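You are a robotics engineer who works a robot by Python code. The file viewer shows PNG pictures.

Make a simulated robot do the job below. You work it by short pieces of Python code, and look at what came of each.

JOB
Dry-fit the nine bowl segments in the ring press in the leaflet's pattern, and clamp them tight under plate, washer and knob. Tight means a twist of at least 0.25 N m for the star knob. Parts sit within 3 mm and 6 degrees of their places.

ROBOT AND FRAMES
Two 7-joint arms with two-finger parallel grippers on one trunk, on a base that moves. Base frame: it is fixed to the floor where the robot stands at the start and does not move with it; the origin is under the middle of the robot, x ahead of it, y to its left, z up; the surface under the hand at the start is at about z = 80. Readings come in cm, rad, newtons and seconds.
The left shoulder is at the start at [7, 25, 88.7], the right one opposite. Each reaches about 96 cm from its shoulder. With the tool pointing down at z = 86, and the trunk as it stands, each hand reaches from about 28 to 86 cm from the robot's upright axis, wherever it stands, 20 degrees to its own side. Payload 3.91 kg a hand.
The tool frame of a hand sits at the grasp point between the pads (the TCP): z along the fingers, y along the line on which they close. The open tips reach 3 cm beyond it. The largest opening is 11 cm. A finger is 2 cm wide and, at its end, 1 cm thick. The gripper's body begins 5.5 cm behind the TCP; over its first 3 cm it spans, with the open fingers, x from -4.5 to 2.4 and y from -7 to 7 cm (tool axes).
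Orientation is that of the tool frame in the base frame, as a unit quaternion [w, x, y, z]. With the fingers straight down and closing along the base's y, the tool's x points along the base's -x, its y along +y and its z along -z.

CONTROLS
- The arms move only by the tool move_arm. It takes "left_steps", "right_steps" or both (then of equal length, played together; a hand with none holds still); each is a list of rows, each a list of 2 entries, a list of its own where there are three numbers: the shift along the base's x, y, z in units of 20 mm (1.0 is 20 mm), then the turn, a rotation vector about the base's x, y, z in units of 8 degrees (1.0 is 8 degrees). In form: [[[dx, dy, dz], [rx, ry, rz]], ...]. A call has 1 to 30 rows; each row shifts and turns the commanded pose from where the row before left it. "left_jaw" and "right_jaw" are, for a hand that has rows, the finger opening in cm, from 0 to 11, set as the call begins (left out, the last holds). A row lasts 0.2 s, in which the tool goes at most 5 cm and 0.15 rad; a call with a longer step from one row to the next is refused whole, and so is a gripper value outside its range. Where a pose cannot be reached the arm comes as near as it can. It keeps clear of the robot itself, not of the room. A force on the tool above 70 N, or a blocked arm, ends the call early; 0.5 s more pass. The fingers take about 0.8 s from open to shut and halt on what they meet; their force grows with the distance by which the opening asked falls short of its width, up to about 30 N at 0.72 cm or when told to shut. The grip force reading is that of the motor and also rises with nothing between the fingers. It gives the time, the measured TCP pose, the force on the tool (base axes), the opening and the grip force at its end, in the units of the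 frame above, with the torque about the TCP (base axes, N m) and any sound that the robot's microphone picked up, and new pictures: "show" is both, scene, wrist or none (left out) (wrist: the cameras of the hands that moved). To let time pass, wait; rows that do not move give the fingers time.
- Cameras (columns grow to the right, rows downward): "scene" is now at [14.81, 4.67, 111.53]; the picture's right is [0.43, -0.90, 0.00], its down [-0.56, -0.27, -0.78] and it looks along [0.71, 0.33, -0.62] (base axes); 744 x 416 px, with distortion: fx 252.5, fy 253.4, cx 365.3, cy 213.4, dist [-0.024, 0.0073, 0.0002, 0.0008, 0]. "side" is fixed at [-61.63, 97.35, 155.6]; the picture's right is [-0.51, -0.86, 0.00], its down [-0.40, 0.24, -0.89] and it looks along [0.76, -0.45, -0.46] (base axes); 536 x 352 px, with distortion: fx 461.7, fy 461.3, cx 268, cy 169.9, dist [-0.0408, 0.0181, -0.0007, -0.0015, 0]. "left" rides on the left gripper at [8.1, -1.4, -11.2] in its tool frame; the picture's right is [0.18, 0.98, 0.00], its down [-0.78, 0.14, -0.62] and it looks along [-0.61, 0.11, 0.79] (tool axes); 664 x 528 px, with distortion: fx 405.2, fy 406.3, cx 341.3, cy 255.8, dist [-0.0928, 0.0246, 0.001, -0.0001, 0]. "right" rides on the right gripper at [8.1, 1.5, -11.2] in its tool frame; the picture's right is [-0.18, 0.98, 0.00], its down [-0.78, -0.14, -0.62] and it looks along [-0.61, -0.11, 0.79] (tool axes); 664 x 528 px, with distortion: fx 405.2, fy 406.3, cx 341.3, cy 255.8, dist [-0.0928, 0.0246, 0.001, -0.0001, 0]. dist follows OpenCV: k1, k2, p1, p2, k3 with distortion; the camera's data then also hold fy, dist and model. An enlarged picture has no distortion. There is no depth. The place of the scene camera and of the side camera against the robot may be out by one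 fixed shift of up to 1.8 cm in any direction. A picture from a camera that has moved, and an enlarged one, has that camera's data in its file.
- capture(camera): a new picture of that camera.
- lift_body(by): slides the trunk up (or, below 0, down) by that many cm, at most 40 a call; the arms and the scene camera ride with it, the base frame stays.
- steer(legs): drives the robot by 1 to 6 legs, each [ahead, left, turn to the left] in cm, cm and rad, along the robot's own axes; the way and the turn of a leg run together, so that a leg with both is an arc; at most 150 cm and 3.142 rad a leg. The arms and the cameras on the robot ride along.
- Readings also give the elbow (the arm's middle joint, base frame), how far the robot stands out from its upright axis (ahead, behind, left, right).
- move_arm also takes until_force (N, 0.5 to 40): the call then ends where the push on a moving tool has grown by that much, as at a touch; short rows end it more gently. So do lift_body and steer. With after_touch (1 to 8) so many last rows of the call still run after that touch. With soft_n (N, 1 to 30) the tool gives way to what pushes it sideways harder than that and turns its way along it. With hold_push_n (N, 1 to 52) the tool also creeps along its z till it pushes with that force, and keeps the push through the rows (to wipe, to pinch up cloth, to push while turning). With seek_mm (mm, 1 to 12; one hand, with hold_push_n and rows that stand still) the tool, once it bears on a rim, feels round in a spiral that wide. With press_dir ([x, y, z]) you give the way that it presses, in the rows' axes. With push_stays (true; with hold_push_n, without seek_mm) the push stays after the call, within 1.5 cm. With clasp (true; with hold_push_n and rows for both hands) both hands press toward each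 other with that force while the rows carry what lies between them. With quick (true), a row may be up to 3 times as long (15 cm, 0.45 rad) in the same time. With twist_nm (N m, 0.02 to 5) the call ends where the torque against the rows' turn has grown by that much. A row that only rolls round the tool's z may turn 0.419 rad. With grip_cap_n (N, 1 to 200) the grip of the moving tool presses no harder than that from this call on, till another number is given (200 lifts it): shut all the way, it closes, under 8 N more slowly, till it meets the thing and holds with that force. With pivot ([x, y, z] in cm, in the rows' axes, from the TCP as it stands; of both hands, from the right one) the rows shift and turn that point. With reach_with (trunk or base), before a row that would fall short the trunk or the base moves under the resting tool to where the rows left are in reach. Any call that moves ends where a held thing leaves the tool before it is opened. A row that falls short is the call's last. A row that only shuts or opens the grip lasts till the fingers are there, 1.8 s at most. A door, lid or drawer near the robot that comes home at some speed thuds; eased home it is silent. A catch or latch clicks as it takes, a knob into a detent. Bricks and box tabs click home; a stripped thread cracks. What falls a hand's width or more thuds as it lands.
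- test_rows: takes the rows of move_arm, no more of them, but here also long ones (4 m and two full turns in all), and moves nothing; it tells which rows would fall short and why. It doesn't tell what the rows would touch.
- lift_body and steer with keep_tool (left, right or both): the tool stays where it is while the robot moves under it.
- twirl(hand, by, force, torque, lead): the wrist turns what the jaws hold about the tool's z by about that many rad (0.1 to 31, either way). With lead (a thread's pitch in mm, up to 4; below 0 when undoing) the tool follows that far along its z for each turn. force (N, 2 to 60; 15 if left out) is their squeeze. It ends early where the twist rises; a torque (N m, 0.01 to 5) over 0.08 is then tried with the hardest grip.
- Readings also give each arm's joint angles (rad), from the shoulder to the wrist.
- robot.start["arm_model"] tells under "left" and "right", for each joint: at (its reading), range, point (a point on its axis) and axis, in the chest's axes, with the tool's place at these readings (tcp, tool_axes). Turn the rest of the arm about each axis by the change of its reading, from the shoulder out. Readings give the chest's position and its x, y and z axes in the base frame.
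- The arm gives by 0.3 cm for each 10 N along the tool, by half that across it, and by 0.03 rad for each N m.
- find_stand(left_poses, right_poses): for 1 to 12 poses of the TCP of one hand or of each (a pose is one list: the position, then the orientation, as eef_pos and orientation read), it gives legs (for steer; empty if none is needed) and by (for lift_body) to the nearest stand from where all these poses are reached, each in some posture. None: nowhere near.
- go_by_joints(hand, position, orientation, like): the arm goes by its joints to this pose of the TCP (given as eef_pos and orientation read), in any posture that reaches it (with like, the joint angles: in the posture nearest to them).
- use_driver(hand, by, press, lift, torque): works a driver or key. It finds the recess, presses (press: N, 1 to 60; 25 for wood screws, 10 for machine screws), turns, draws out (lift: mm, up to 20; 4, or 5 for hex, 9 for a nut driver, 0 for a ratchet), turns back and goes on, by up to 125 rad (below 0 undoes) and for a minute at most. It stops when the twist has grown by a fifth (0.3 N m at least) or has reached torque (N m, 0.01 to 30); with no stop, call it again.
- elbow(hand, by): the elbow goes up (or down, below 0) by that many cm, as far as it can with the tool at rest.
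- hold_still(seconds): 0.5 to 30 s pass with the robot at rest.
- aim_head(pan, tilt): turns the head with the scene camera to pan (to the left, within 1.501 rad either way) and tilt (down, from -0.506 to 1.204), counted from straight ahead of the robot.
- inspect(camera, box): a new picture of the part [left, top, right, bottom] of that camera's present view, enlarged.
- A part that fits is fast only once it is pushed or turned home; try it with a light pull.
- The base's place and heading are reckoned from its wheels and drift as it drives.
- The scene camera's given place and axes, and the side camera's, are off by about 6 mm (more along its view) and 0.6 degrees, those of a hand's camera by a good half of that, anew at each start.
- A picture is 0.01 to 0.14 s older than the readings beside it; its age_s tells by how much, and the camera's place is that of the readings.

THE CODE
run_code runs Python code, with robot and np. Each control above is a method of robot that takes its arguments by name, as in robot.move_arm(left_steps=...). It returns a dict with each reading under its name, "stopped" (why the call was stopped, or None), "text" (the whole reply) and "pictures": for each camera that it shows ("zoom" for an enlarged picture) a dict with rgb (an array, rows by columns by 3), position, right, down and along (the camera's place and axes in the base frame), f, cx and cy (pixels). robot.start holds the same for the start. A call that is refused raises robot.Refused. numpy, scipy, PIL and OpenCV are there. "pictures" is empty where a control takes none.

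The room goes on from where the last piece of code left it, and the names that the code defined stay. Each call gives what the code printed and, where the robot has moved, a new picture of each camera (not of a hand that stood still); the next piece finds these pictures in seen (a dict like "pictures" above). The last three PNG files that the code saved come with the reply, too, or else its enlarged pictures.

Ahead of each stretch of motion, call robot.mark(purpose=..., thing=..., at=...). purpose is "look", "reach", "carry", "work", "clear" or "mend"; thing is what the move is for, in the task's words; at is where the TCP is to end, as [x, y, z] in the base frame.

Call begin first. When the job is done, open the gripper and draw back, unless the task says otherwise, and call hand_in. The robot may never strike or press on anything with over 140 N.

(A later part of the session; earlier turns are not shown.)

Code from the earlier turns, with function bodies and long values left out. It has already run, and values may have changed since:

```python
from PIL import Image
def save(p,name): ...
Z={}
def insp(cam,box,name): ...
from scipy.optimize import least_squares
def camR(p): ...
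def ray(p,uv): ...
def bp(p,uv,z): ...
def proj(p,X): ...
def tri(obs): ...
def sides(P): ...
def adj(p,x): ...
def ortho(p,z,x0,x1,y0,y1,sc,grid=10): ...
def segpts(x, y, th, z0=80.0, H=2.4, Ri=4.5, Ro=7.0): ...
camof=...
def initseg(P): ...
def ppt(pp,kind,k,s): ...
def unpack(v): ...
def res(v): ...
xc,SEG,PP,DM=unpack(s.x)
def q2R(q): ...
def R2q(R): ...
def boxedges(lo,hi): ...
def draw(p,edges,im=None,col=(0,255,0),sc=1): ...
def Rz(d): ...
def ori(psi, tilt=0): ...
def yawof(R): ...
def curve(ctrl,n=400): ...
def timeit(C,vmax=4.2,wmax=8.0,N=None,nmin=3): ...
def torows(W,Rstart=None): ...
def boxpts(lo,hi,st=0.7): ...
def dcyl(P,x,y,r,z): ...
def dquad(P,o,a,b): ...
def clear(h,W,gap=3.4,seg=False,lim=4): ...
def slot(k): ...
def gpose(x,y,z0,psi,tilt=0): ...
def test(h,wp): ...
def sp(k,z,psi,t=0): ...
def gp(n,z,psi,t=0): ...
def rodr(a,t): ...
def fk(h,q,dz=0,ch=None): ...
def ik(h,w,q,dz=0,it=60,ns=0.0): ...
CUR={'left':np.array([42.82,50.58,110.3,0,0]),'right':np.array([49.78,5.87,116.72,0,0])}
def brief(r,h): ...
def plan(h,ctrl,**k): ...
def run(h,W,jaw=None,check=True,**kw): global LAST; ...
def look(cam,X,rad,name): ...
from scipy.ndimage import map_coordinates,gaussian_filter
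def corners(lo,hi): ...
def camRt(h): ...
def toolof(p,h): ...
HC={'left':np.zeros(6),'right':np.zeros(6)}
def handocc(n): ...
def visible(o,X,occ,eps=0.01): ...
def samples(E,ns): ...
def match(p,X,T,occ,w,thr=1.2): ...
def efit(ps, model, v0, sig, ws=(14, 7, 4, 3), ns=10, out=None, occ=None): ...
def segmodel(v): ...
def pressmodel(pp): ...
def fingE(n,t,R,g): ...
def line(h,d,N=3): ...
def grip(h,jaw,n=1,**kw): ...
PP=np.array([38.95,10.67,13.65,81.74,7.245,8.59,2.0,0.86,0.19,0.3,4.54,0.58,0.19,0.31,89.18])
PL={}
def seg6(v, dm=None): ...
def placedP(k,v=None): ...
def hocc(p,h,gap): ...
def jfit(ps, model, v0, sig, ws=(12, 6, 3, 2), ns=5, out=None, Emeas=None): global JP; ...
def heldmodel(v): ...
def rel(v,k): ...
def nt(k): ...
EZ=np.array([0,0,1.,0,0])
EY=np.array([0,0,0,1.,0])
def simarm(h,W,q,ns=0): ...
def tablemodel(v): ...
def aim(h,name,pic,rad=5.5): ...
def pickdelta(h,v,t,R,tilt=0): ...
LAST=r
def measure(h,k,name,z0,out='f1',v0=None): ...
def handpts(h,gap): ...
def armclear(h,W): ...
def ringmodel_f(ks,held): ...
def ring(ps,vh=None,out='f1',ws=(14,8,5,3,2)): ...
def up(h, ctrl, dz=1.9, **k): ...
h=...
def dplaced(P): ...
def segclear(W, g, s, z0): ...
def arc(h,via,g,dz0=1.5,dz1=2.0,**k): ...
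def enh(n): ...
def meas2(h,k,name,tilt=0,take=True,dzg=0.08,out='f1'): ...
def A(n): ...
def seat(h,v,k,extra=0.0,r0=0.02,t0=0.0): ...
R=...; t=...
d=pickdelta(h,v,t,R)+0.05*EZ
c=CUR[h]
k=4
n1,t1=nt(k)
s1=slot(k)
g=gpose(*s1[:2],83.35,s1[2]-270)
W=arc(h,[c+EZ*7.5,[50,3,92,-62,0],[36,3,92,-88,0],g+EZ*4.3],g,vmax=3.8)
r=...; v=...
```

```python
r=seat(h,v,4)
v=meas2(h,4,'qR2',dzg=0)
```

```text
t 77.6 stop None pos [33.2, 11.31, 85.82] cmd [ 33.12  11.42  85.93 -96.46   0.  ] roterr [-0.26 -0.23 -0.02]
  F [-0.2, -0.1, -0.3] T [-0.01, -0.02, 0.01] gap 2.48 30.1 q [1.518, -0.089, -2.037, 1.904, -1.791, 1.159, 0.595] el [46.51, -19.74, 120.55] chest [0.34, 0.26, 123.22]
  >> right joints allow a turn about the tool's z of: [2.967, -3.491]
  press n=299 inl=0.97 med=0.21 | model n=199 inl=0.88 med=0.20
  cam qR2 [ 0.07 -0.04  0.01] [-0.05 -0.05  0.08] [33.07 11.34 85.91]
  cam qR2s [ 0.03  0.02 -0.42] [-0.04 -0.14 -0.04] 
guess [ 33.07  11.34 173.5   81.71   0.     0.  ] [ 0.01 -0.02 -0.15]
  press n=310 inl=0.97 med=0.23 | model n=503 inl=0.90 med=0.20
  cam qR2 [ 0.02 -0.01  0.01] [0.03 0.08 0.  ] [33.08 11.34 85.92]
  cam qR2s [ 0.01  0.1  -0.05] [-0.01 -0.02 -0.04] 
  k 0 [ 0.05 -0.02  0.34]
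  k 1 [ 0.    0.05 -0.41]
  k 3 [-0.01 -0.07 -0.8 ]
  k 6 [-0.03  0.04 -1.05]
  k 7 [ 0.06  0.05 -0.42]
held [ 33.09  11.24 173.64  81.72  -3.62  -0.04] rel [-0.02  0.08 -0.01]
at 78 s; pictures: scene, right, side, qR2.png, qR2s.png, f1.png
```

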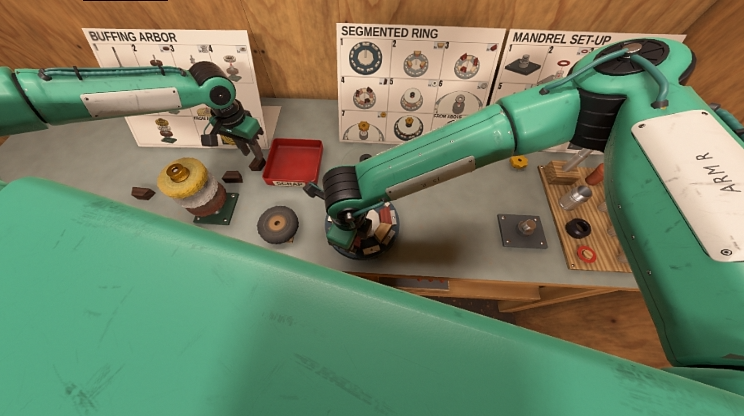

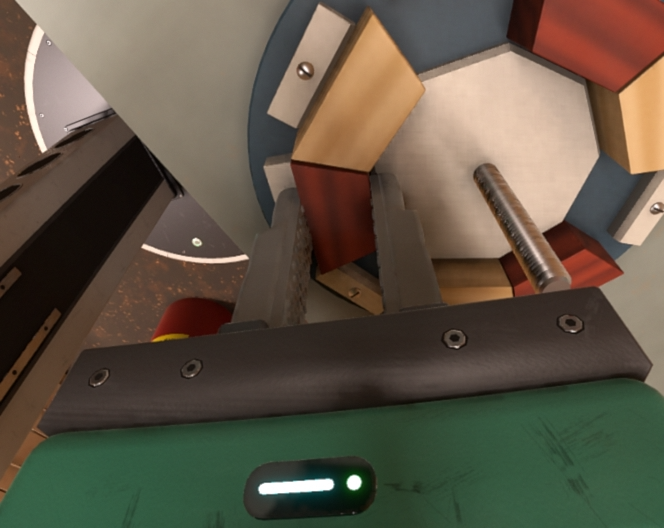

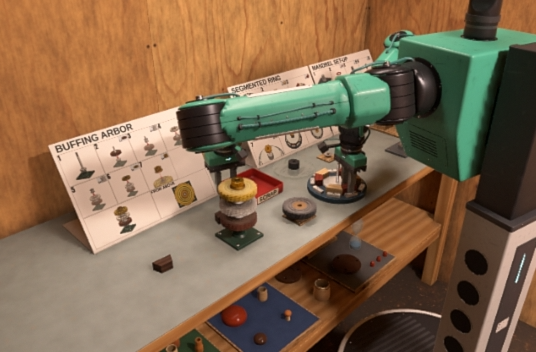

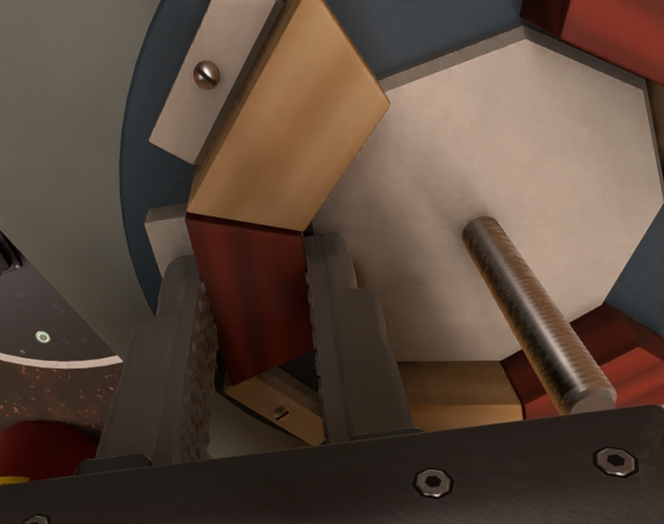

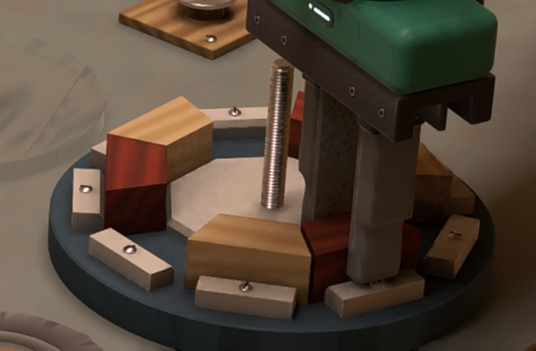

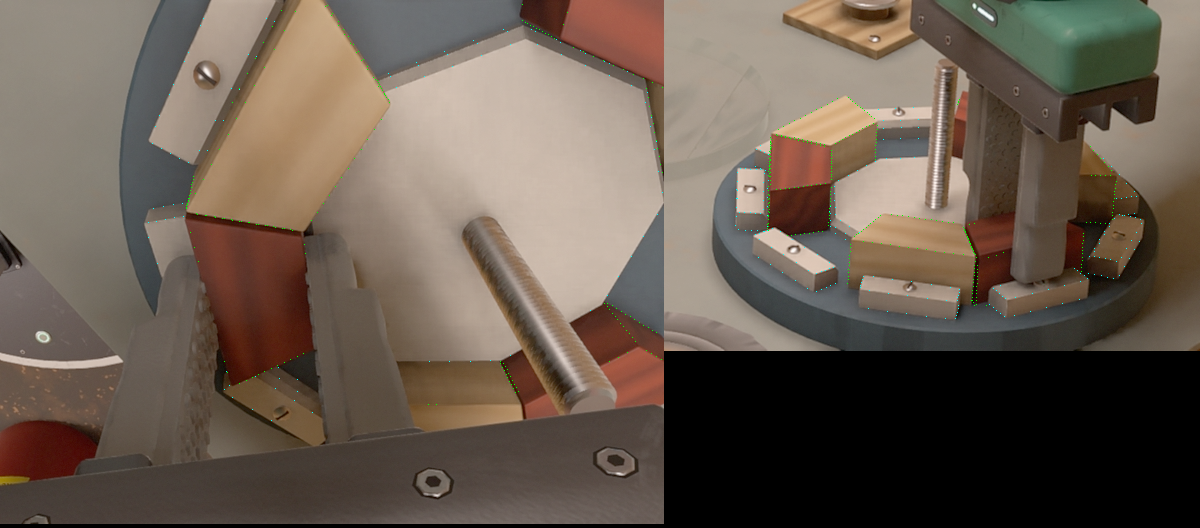

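```python
PL[4]=np.array([33.07,11.34,173.6])
wait=np.array([58,-14,93,-45,0.])
robot.mark(purpose='clear',thing='red bowl segment',at=wait[:3].tolist())
r=grip(h,3.7);c=CUR[h]
W=up(h,[c+EZ*6,[36,-2,93,-80,0],wait],dz=2.6,vmax=4);print(clear(h,W,3.7))
r=run(h,W)
_ls=least_squares
def jfit(ps,model,v0,sig,ws=(12,6,3,2),ns=5,out=None):
    v0=np.array(v0,float);nv=len(v0);P0=[A(n) for n in ps];Ep,Op=pressmodel(PP);Xp,Tp=samples(Ep,ns)
    for p in P0: p['blur']=gaussian_filter(np.asarray(p['rgb'],float),(.8,.8,0))
    sg=np.r_[sig,np.concatenate([[.3]*3+[.004]*3 for _ in ps])];x0=np.r_[v0,np.zeros(6*len(ps))];x=x0.copy()
    def cams_(x): return [adj(p,x[nv+6*i:nv+6*i+6]) for i,p in enumerate(P0)]
    def pts(x):
        E,O=model(x[:nv])
        if not len(E): return Xp,Tp,O+Op
        X,T=samples(E,12) if not isinstance(E,tuple) else E
        return np.vstack([Xp,X]),np.vstack([Tp,T]),O+Op
    def occs(P):
        for n,p in zip(ps,P):
            if camof[n] in HC: return hocc(p,camof[n],Z[n]['gap'])
        return []
    for w in ws:
        P=cams_(x);X,T,O=pts(x);O=O+occs(P);M=[match(p,X,T,O,w if camof[n] in HC and 'full' not in n else max(2,w*.5),thr=.9) for n,p in zip(ps,P)]
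        def raw(x):
            X=pts(x)[0];return np.concatenate([((proj(p,X[ok])-uv[ok])*nr[ok]).sum(1) for p,(ok,uv,nr) in zip(cams_(x),M)])
        def f(x):
            e=raw(x)/.5;c=max(1.5,w/2);return np.r_[np.sign(e)*c*np.sqrt(np.log1p((e/c)**2)),(x-x0)/sg]
        x=least_squares(f,x,x_scale=sg,max_nfev=12).x
    e=np.abs(raw(x));ism=np.concatenate([(np.arange(len(ok))>=len(Xp))[ok] for ok,_,_ in M])
    print('  press n=%d inl=%.2f med=%.2f | model n=%d inl=%.2f med=%.2f'%((~ism).sum(),(e[~ism]<1).mean(),np.median(e[~ism]),ism.sum(),(e[ism]<1).mean() if ism.any() else 0,np.median(e[ism]) if ism.any() else 0))
    P=cams_(x)
    for i,n in enumerate(ps):
        if camof[n] in HC: print('  cam',n,x[nv+6*i:nv+6*i+3],np.degrees(x[nv+6*i+3:nv+6*i+6]),toolof(P[i],camof[n])[0])
    if out:
        X,T,O=pts(x);O=O+occs(P);ims=[]
        for n,p in zip(ps,P):
            if 'full' in n and len(ps)>2: continue
            im=np.clip(np.asarray(p['rgb'])*1.35,0,255).astype(np.uint8);vis=visible(np.array(p['position']),X,O)
            for j,u in enumerate(proj(p,X)):
                if vis[j] and 0<=u[0]<im.shape[1]-1 and 0<=u[1]<im.shape[0]-1: im[int(round(u[1])),int(round(u[0]))]=(0,255,0) if j>=len(Xp) else (0,255,255)
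            ims.append(np.pad(im,((0,528-im.shape[0]),(0,0),(0,0))))
        Image.fromarray(np.hstack(ims)).save(out+'.png')
    global JP;JP=P
    return x[:nv]
h='left';v,t,R=aim(h,'D2','hD2',6.5);look('scene',[48.5,44,83],6,'sD2');print(LAST['left_eef_pos'])
```

```text
t 78.2 stop None pos [33.16, 11.28, 85.92] cmd [ 33.12  11.42  85.93 -96.46   0.  ] roterr [-0.25 -0.07 -0.02]
  F [-0.1, -0.2, 0.4] T [-0.04, 0.01, -0.01] gap 3.69 0.0 q [1.517, -0.089, -2.039, 1.902, -1.791, 1.159, 0.593] el [46.81, -19.75, 120.27] chest [0.33, 0.25, 123.23]
  >> right joints allow a turn about the tool's z of: [2.967, -3.491]
{('fing', 'rod'): (1.8, 2), ('body', 'rod'): (2.2, 0)}
t 81.3 stop None pos [58.08, -14.33, 92.83] cmd [ 58. -14.  93. -45.   0.] roterr [0.   0.   0.08]
  F [-0.3, -0.3, -0.2] T [-0.02, 0.03, 0.0] gap 3.69 0.0 q [1.705, 0.546, -2.058, 1.733, -1.52, 1.136, -1.21] el [41.76, -44.2, 127.57] chest [0.34, 0.11, 123.56]
  >> right joints allow a turn about the tool's z of: [4.363, -1.745]
  fit n=90 inl=1.00 med=0.17 [48.47 45.59 86.13 79.81]
tool [48.38 45.55 87.67] yaw -4.03323989488745 seg-tool [ 0.1   0.04 -7.86]
[48.37, 45.61, 87.72]
at 81 s; pictures: scene, right, side, hD2.png, f1.png, sD2.png
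```

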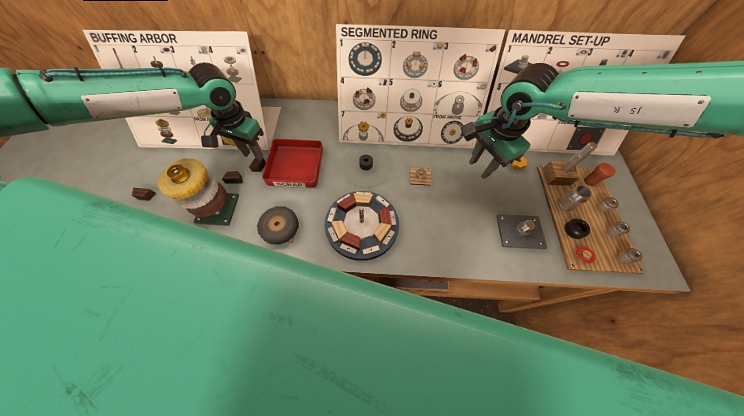

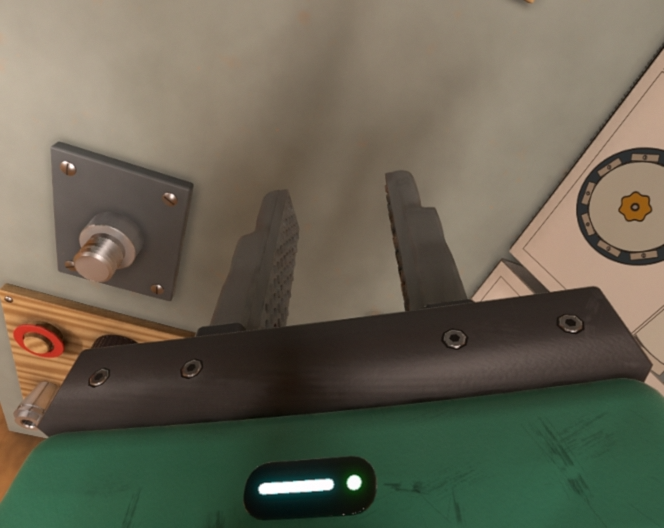

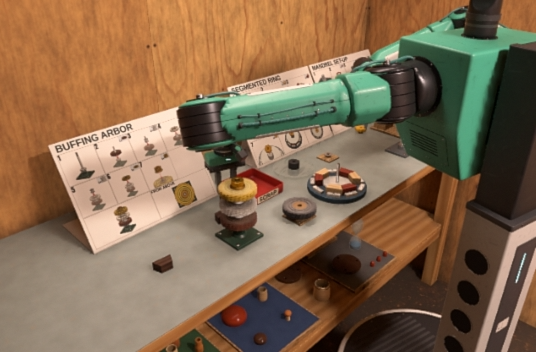

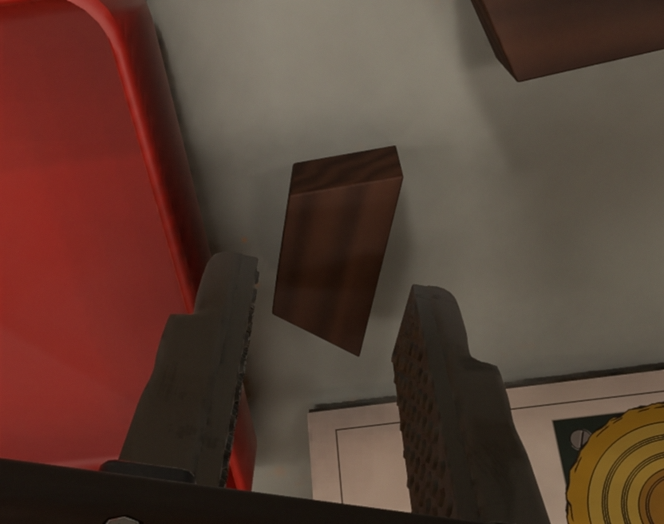

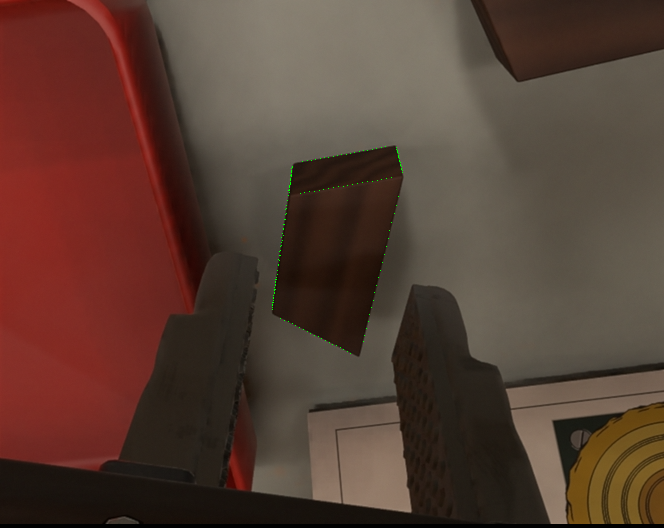

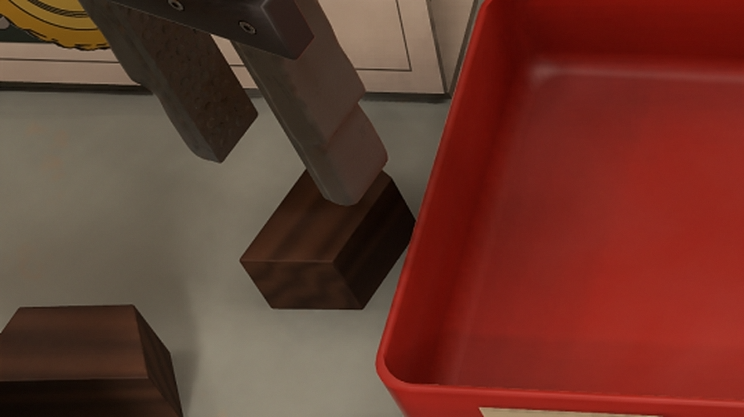

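```python
B=bp(A('hD2'),[(160,45),(186,160),(208,253),(250,420)],v[3]);print(B)
for z in (82.4,82.7,83): print(z,bp(A('hD2'),[(133,75),(166,210),(190,300)],z).ravel(),bp(A('sD2'),[(378,355),(425,190),(470,40)],z).ravel())
print(bp(A('sD2'),[(240,261),(333,262)],82.14),seg6([*v,0,0])[:4])
d=pickdelta(h,v,t,R)+0.08*EZ
F=np.array([[-1,-2.66,3],[1,-2.66,3]])@R.T+t+d[:3];print(F)
u=B[3,:2]-B[0,:2];u/=np.linalg.norm(u);print((F[:,:2]-B[0,:2])@[-u[1],u[0]])
```

```text
[[44.27 41.   79.81]
 [46.97 41.59 79.81]
 [49.58 42.19 79.81]
 [55.57 43.64 79.81]]
82.4 [44.4  40.9  82.4  47.33 41.51 82.4  49.71 42.06 82.4 ] [44.31 42.06 82.4  50.05 43.51 82.4  55.66 44.85 82.4 ]
82.7 [44.32 40.97 82.7  47.21 41.57 82.7  49.54 42.11 82.7 ] [44.16 41.85 82.7  49.86 43.29 82.7  55.45 44.63 82.7 ]
83 [44.25 41.04 83.   47.08 41.63 83.   49.38 42.16 83.  ] [44.   41.65 83.   49.67 43.08 83.   55.23 44.41 83.  ]
[[46.27 47.67 82.14]
 [47.03 45.05 82.14]] [[51.15 46.71 82.14]
 [45.98 47.06 82.14]
 [46.75 44.4  82.14]
 [50.02 44.18 82.14]]
[[49.28 42.86 81.09]
 [47.28 43.   81.09]]
[0.67 1.27]
at 81 s; pictures: none, as the robot has not moved
```

```python
CUR[h][:3]=[48.39,45.6,87.73]
robot.mark(purpose='reach',thing='dark bowl segment',at=gp('D2',84.2,0)[:3])
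r=run(h,line(h,d,4));r=grip(h,0)
c=CUR[h];k=2;n1,t1=nt(k);s1=slot(k);s1[:2]+=(0.7*n1)[:2];g=gpose(*s1[:2],84.8,s1[2]-90)
W=arc(h,[c+EZ*7.5,[46,32,92,0,0],g+EZ*3],g,dz0=3,dz1=.8,vmax=3.8);print(W,clear(h,W,2.5,True),segclear(W,g,s1,84.72))
robot.mark(purpose='carry',thing='dark bowl segment',at=sp(2,86,0)[:3])
if r[h+'_finger_gap']>2.3 and segclear(W,g,s1,84.72).min()>0.3 and armclear(h,W)>11:
    r=run(h,W)
    if r: v=meas2(h,k,'pD2')
```

```text
t 82.5 stop None pos [48.5, 45.7, 84.2] cmd [48.49 45.64 84.15 -3.84  0.  ] roterr [ 0.01  0.34 -0.4 ]
  F [0.2, -0.3, 0.8] T [-0.01, 0.02, -0.03] gap 3.32 0.0 q [1.26, 1.283, -1.744, 1.824, 1.351, -1.143, 0.524] el [19.5, 62.81, 119.04] chest [0.36, 0.11, 123.56]
  >> left joints allow a turn about the tool's z of: [3.491, -2.443]
t 83.1 stop None pos [48.49, 45.75, 84.19] cmd [48.49 45.64 84.15 -3.84  0.  ] roterr [0.01 0.34 0.17]
  F [0.1, 0.7, -0.4] T [0.0, 0.01, 0.01] gap 2.51 29.7 q [1.26, 1.285, -1.742, 1.822, 1.353, -1.143, 0.531] el [19.5, 62.81, 119.04] chest [0.34, 0.1, 123.56]
  >> left joints allow a turn about the tool's z of: [3.491, -2.443]
[[48.49 45.64 84.15 -3.84  0.  ]
 [48.49 45.64 85.27 -3.84  0.  ]
 [48.48 45.6  87.79 -3.83  0.  ]
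 [48.16 43.83 90.64 -3.33  0.  ]
 [47.56 40.57 91.7  -2.41  0.  ]
 [46.9  37.15 91.87 -1.45  0.  ]
 [46.   33.77 91.93 -0.53  0.  ]
 [44.86 30.46 91.97  0.34  0.  ]
 [43.52 27.23 91.99  1.17  0.  ]
 [41.99 24.09 92.    1.96  0.  ]
 [40.41 20.97 91.81  2.73  0.  ]
 [39.05 18.29 91.14  3.39  0.  ]
 [38.53 17.26 89.76  3.65  0.  ]
 [38.53 17.26 89.    3.65  0.  ]] {('fing', 'tray'): (0.4, 0), ('cam', 'arbor'): (0.9, 1), ('seg', 'leafB'): (2.9, 0), ('seg', 'tray'): (0.9, 0), ('fing', 'rod'): (3.4, 13)} [20.33 20.31 19.33 17.53 15.57 13.29 10.16  6.76  3.65  3.46  2.79  1.41  0.65]
  arm end [ 1.25  0.84 -1.73  2.28  1.15 -1.42  1.55] [ 34.  53. 115.] min arbor 12.4 jmargin [1.61 1.24 0.83 0.22 1.47 0.57 1.45]
t 86.2 stop None pos [38.67, 17.23, 89.05] cmd [38.53 17.26 89.    3.65  0.  ] roterr [-0.11 -0.23 -0.1 ]
  F [0.0, -0.4, 0.0] T [0.0, 0.0, -0.03] gap 2.51 29.9 q [1.258, 0.841, -1.735, 2.288, 1.143, -1.415, 1.56] el [33.51, 53.47, 114.71] chest [0.53, 0.03, 123.58]
  >> left joints allow a turn about the tool's z of: [4.712, -1.571]
  press n=279 inl=0.95 med=0.25 | model n=271 inl=0.86 med=0.24
  cam pD2 [0.05 0.24 0.09] [0.02 0.15 0.17] [38.55 17.36 89.02]
guess [38.55 17.36 93.75 84.74  0.    0.  ] [ 0.8  -0.03  0.1 ]
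  press n=290 inl=0.94 med=0.26 | model n=636 inl=0.97 med=0.20
  cam pD2 [-0.01  0.    0.  ] [ 0.01 -0.01 -0.02] [38.55 17.36 89.03]
  k 0 [0.05 0.03 0.11]
  k 1 [-0.01  0.04 -1.17]
  k 3 [-0.01 -0.08 -0.72]
  k 4 [ 0.04  0.01 -0.04]
  k 6 [-0.04  0.04 -0.53]
  k 7 [0.05 0.03 0.16]
held [38.53 17.33 93.46 84.81  0.05  0.22] rel [ 0.78 -0.   -0.19]
at 86 s; pictures: scene, left, side, pD2.png, pD2s.png, f1.png
```

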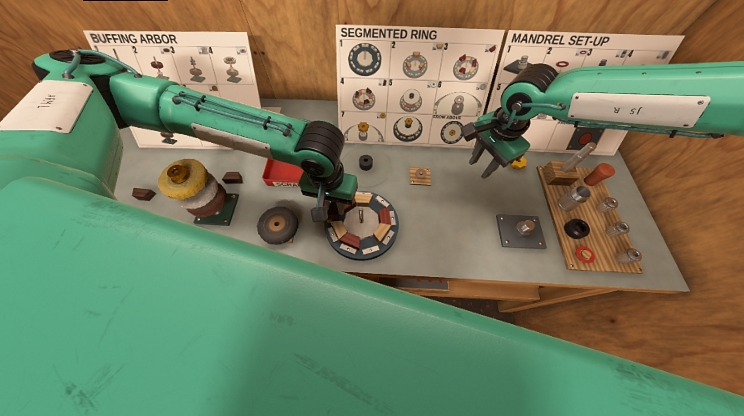

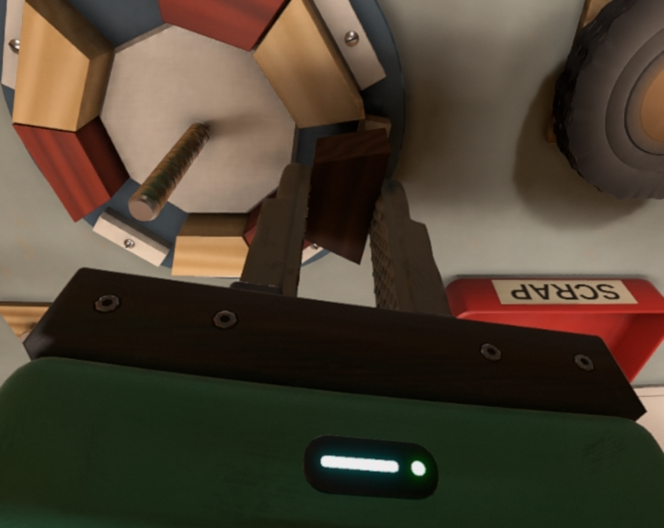

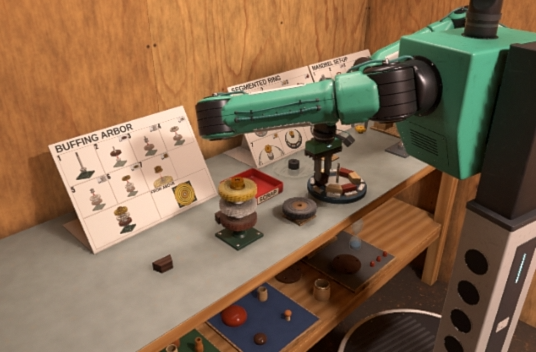

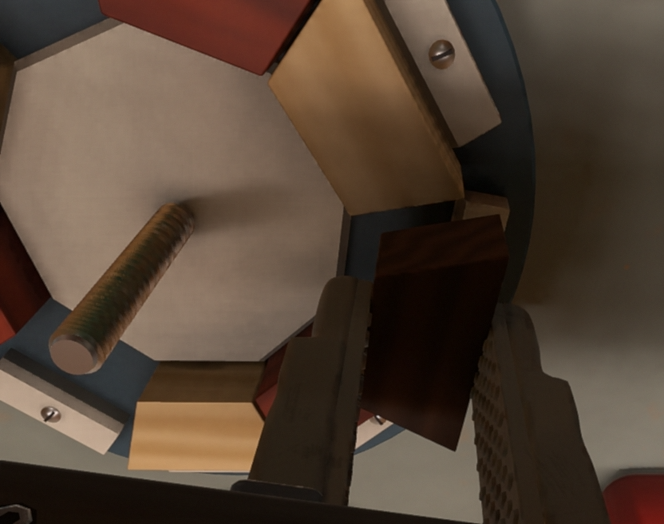

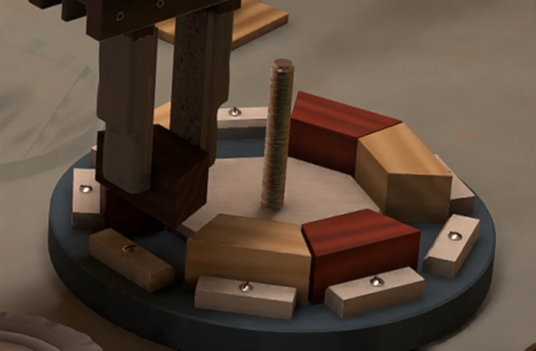

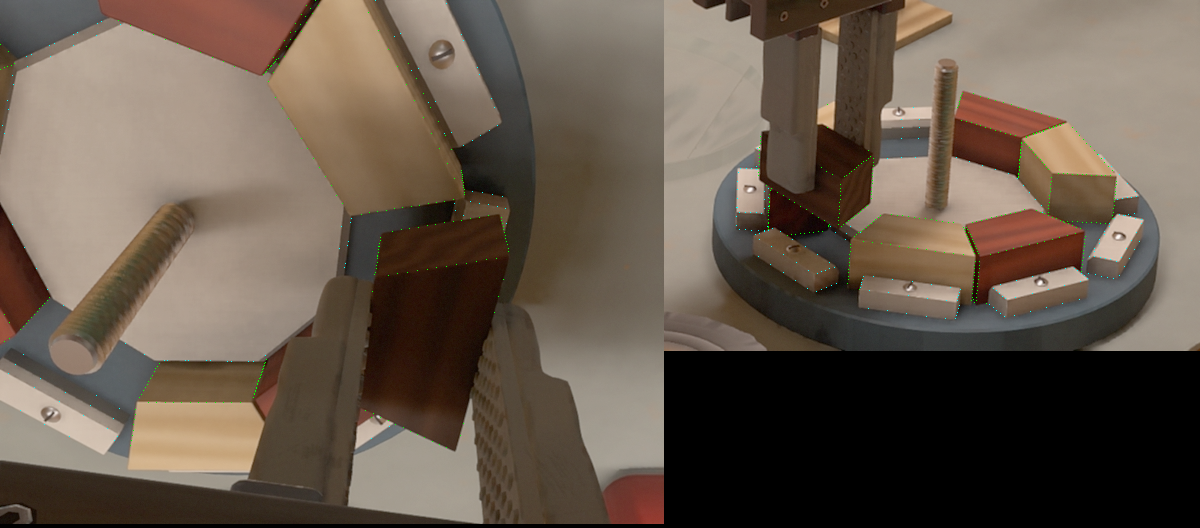

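```python
def wedge(h,v,k,t0=0.0,extra=0.0):
    n,t=nt(k);e=rel(v,k);c=CUR[h]
    pts=[(0.72,84.35),(0.68,83.85),(0.42,83.35),(0.12,83.0),(0.02,82.6),(0.02,82.2),(0.02,81.9),(0.02,PP[3]-extra)]
    W=np.array([c]+[c+(r_-e[0])*n+(t0-e[1])*t-e[2]*.7*EY+(z-v[3])*EZ for r_,z in pts])
    return run(h,W,until_force=8)
r=wedge(h,v,2,t0=-0.01)
v=meas2(h,2,'qD2',dzg=0)
```

```text
t 88.1 stop None pos [38.58, 16.6, 86.21] cmd [38.59 16.5  85.93  3.79  0.  ] roterr [-0.23  0.11 -0.24]
  F [-0.1, -2.4, -1.0] T [-0.12, 0.01, 0.03] gap 2.51 30.0 q [1.204, 0.812, -1.758, 2.241, 1.082, -1.382, 1.564] el [33.62, 52.59, 112.94] chest [0.54, -0.01, 123.58]
  >> left joints allow a turn about the tool's z of: [4.887, -1.571]
  press n=241 inl=0.94 med=0.27 | model n=222 inl=0.89 med=0.21
  cam qD2 [-0.11  0.03  0.07] [0.44 0.2  0.35] [38.59 16.61 86.14]
guess [38.59 16.61 93.99 81.94  0.    0.  ] [ 0.05 -0.02  0.34]
  press n=253 inl=0.94 med=0.24 | model n=544 inl=0.93 med=0.23
  cam qD2 [ 0.02  0.14 -0.05] [-0.41  0.01 -0.18] [38.61 16.64 86.08]
  k 0 [ 0.04  0.04 -0.12]
  k 1 [-0.02  0.04 -1.2 ]
  k 3 [ 0.02  0.   -0.03]
  k 4 [ 0.04 -0.08 -0.19]
  k 6 [-0.05  0.03 -0.65]
  k 7 [0.05 0.02 0.07]
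held [38.57 16.59 94.14 81.91  0.09 -0.11] rel [0.03 0.01 0.49]
at 88 s; pictures: scene, left, side, qD2.png, qD2s.png, f1.png
```

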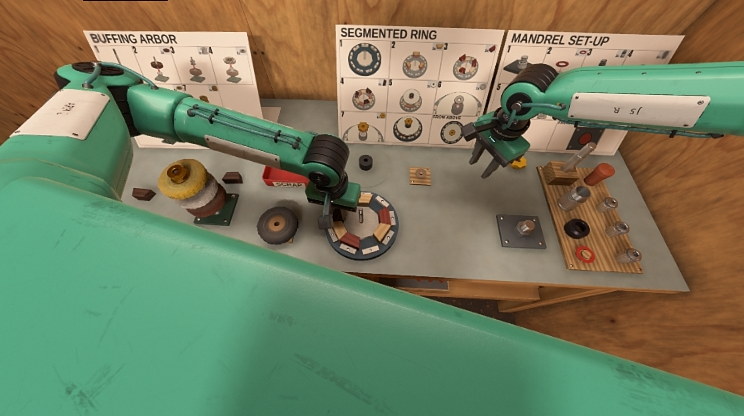

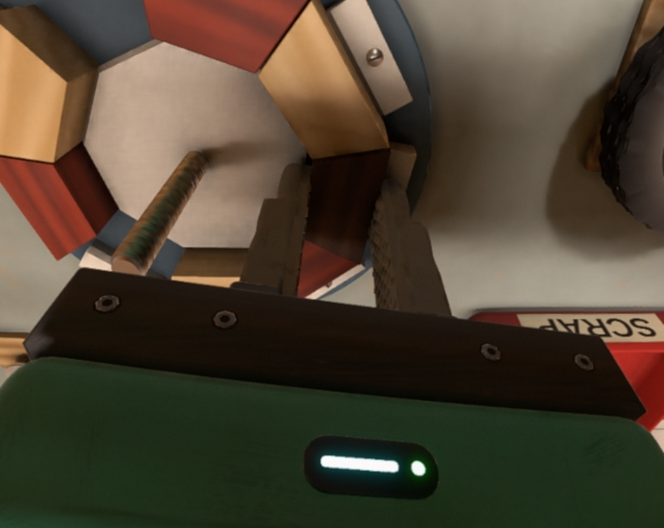

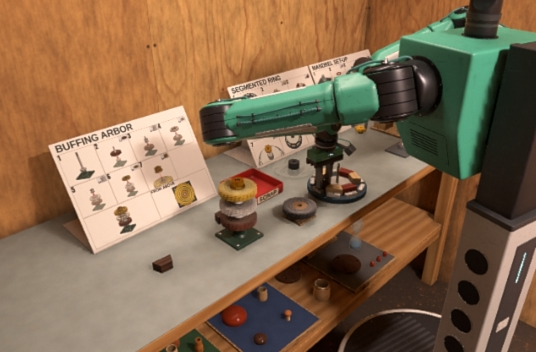

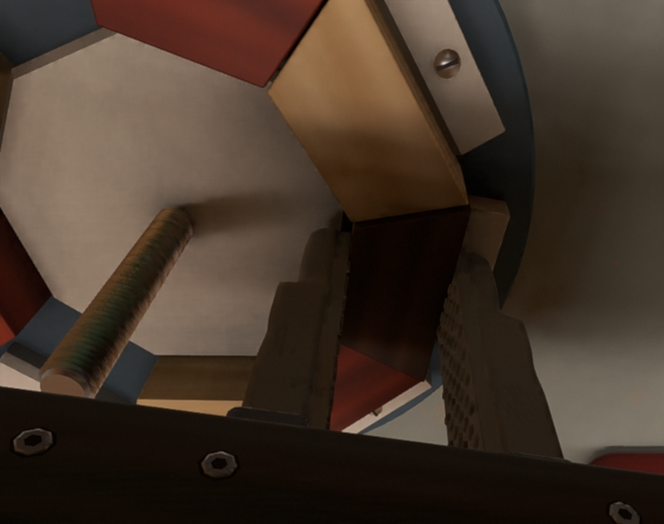

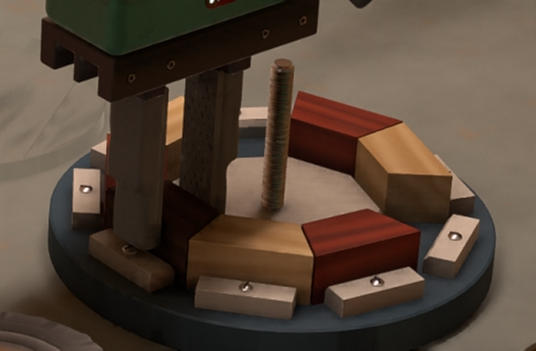

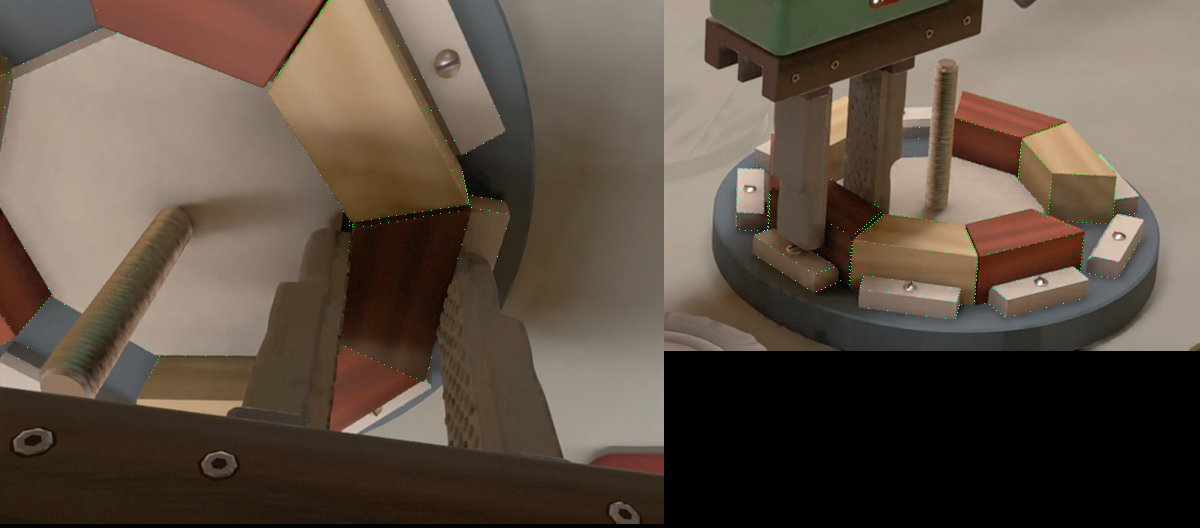

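```python
n1,t1=nt(2)
r=run(h,line(h,-0.22*EZ+0.03*n1,2),until_force=6)
v=meas2(h,2,'qD2b',dzg=0)
c=CUR[h]
for tl in (30,33,36):
    g=gpose(*SEG['D1'][:2],79.95,-71.5,tl);ax=np.r_[-ori(-71.5,tl)[:,2],0,0]
    W=up(h,[c+EZ*5.5,[46,32,93,-50,22],g+ax*9+[1,0,0,0,0],g+ax*3.8],dz=2.6,vmax=4);print(tl,clear(h,W,3.7),clear(h,g,3.7));armclear(h,W)
```

```text
t 88.8 stop None pos [38.67, 16.56, 86.0] cmd [38.59 16.53 85.71  3.79  0.  ] roterr [-0.23  0.11 -0.24]
  F [0.7, -2.3, 2.6] T [-0.07, 0.05, 0.06] gap 2.51 30.0 q [1.201, 0.81, -1.758, 2.238, 1.077, -1.381, 1.562] el [33.65, 52.52, 112.69] chest [0.52, -0.02, 123.59]
  >> left joints allow a turn about the tool's z of: [4.887, -1.571]
  press n=241 inl=0.96 med=0.25 | model n=245 inl=0.93 med=0.17
  cam qD2b [-0.05  0.15 -0.  ] [-0.04  0.11  0.17] [38.62 16.64 85.92]
guess [38.62 16.64 93.79 81.72  0.    0.  ] [ 0.08 -0.05  0.14]
  press n=248 inl=0.96 med=0.26 | model n=546 inl=0.93 med=0.24
  cam qD2b [-0.01  0.02 -0.01] [-0.05 -0.03 -0.02] [38.62 16.64 85.91]
  k 0 [ 0.04  0.03 -0.2 ]
  k 1 [ 0.01  0.03 -0.62]
  k 3 [ 0.02  0.   -0.09]
  k 4 [ 0.05 -0.08 -0.23]
  k 6 [-0.05  0.03 -0.65]
  k 7 [0.05 0.02 0.04]
held [38.52 16.56 94.09 81.77  0.09 -0.24] rel [0.01 0.05 0.44]
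30 {('fing', 'rod'): (2.0, 0), ('body', 'rod'): (2.0, 0), ('fing', 'arbor'): (2.5, 15), ('body', 'arbor'): (2.4, 15)} {('fing', 'arbor'): (1.7, 0), ('body', 'arbor'): (0.8, 0), ('body', 'tray'): (3.5, 0), ('cam', 'arbor'): (1.9, 0), ('wrist', 'arbor'): (3.5, 0)}
  arm end [ 1.42  1.21 -1.96  1.98  1.1  -1.61 -0.36] [ 23.  62. 121.] min arbor 12.9 jmargin [1.49 1.21 0.61 0.24 1.39 0.29 1.44]
33 {('fing', 'rod'): (2.0, 0), ('body', 'rod'): (2.0, 0), ('fing', 'arbor'): (2.6, 15), ('body', 'arbor'): (2.9, 15)} {('fing', 'arbor'): (1.7, 0), ('body', 'arbor'): (1.1, 0), ('body', 'tray'): (3.0, 0), ('cam', 'arbor'): (2.2, 0), ('wrist', 'arbor'): (4.0, 0)}
  arm end [ 1.43  1.17 -1.98  1.97  1.09 -1.65 -0.33] [ 24.  61. 120.] min arbor 12.9 jmargin [1.49 1.21 0.59 0.24 1.39 0.27 1.44]
36 {('fing', 'rod'): (2.0, 0), ('body', 'rod'): (2.0, 0), ('fing', 'arbor'): (2.7, 15), ('body', 'arbor'): (3.5, 15)} {('fing', 'arbor'): (1.7, 0), ('body', 'arbor'): (1.5, 0), ('body', 'tray'): (2.6, 0), ('cam', 'arbor'): (2.5, 0)}
  arm end [ 1.43  1.14 -2.    1.96  1.08 -1.69 -0.3 ] [ 25.  61. 120.] min arbor 12.9 jmargin [1.49 1.21 0.57 0.24 1.38 0.25 1.44]
at 89 s; pictures: scene, side, qD2b.png, qD2bs.png, f1.png
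```

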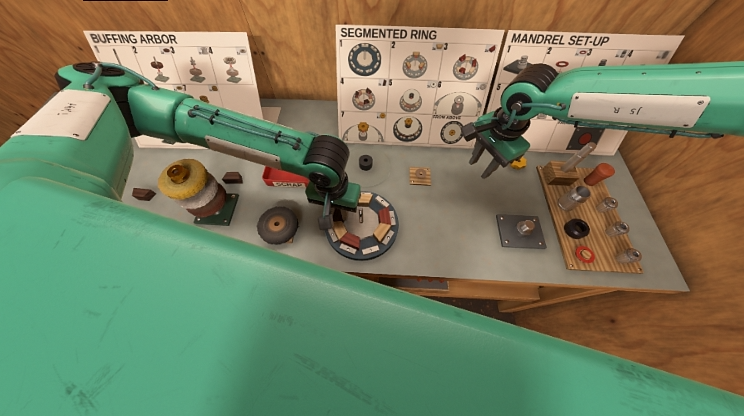

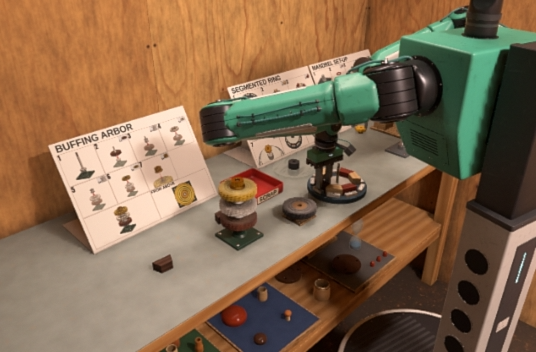

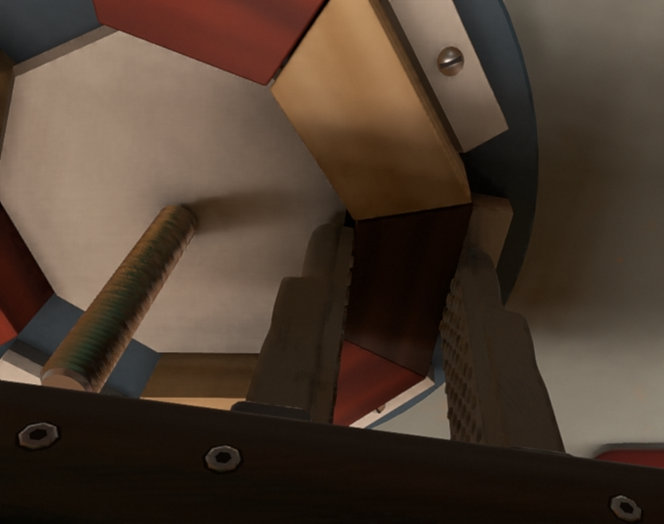

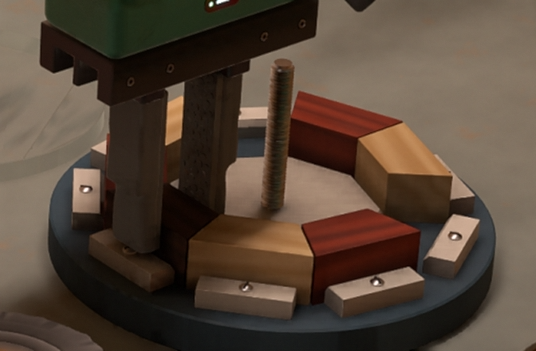

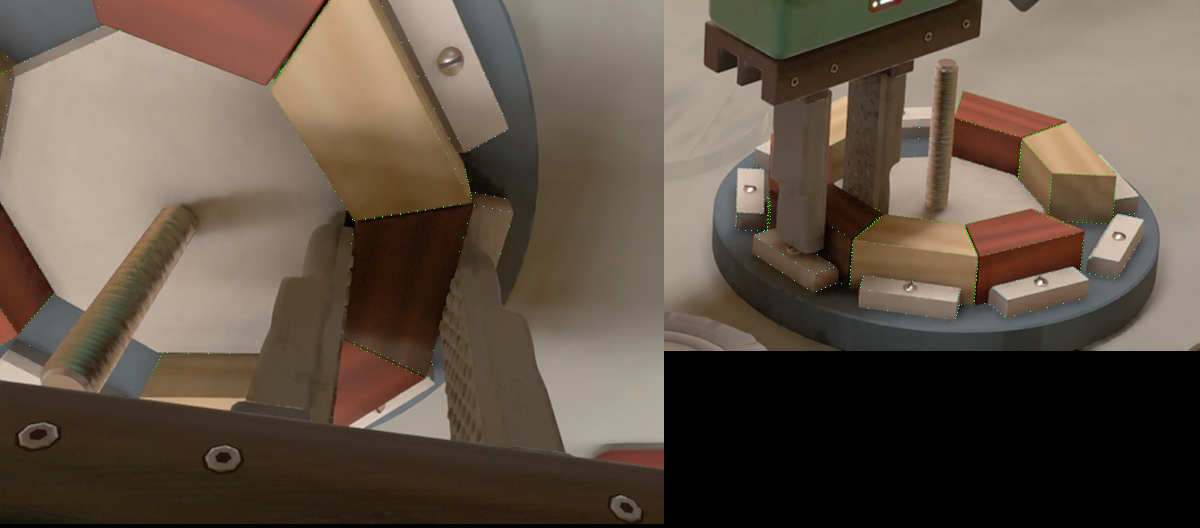

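```python
PL[2]=v[:3].copy()
def gpose(x,y,z0,psi,tilt=0):
    sh=0.45 if tilt>25 else 0
    tip=np.array([x-sh*np.cos(np.radians(psi)),y-sh*np.sin(np.radians(psi)),z0+1.2+abs(np.sin(np.radians(tilt)))*0.85]);return np.r_[tip-3*ori(psi,tilt)[:,2],psi,tilt]
robot.mark(purpose='clear',thing='dark bowl segment',at=(CUR[h]+EZ*4)[:3].tolist())
r=grip(h,3.7);c=CUR[h]
tl=35;g=gpose(*SEG['D1'][:2],79.95,-71.5,tl);ax=np.r_[-ori(-71.5,tl)[:,2],0,0]
W=up(h,[c+EZ*5.5,[46,32,93,-50,22],g+ax*9+[1,0,0,0,0],g+ax*3.8],dz=2.6,vmax=4);print(clear(h,W,3.7),clear(h,g,3.7))
robot.mark(purpose='reach',thing='dark bowl segment',at=g[:3].tolist())
r=run(h,W)
if r: v,t,R=aim(h,'D1','hD1',6);look('scene',[38,47,90],9,'sD1')
```

```text
t 89.4 stop None pos [38.75, 16.65, 85.9] cmd [38.59 16.53 85.71  3.79  0.  ] roterr [ 0.23  0.12 -0.24]
  F [0.7, 0.9, 0.0] T [0.0, 0.0, 0.02] gap 3.69 0.1 q [1.203, 0.805, -1.759, 2.234, 1.08, -1.389, 1.564] el [34.07, 52.7, 112.78] chest [0.54, 0.03, 123.58]
  >> left joints allow a turn about the tool's z of: [4.887, -1.571]
{('fing', 'rod'): (2.0, 0), ('body', 'rod'): (2.0, 0), ('fing', 'arbor'): (2.4, 15), ('body', 'arbor'): (2.9, 15)} {('fing', 'arbor'): (1.6, 0), ('body', 'arbor'): (1.0, 0), ('body', 'tray'): (2.9, 0), ('cam', 'arbor'): (2.2, 0), ('wrist', 'arbor'): (4.0, 0)}
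t 93.0 stop None pos [42.88, 47.35, 87.35] cmd [ 43.03  47.18  87.21 -71.5   35.  ] roterr [-0.11 -0.1   0.17]
  F [-0.3, -0.6, -0.1] T [-0.03, 0.01, 0.02] gap 3.69 0.0 q [1.436, 1.173, -1.991, 1.984, 1.077, -1.676, -0.312] el [23.98, 61.42, 120.48] chest [0.49, 0.13, 123.58]
  >> left joints allow a turn about the tool's z of: [2.793, -3.316]
  fit n=89 inl=0.94 med=0.36 [  41.95   50.4  -161.95   80.  ]
tool [42.89 47.14 87.44] yaw -71.50312652633781 seg-tool [-0.94  3.26 -7.44]
at 93 s; pictures: scene, left, side, hD1.png, f1.png, sD1.png
```

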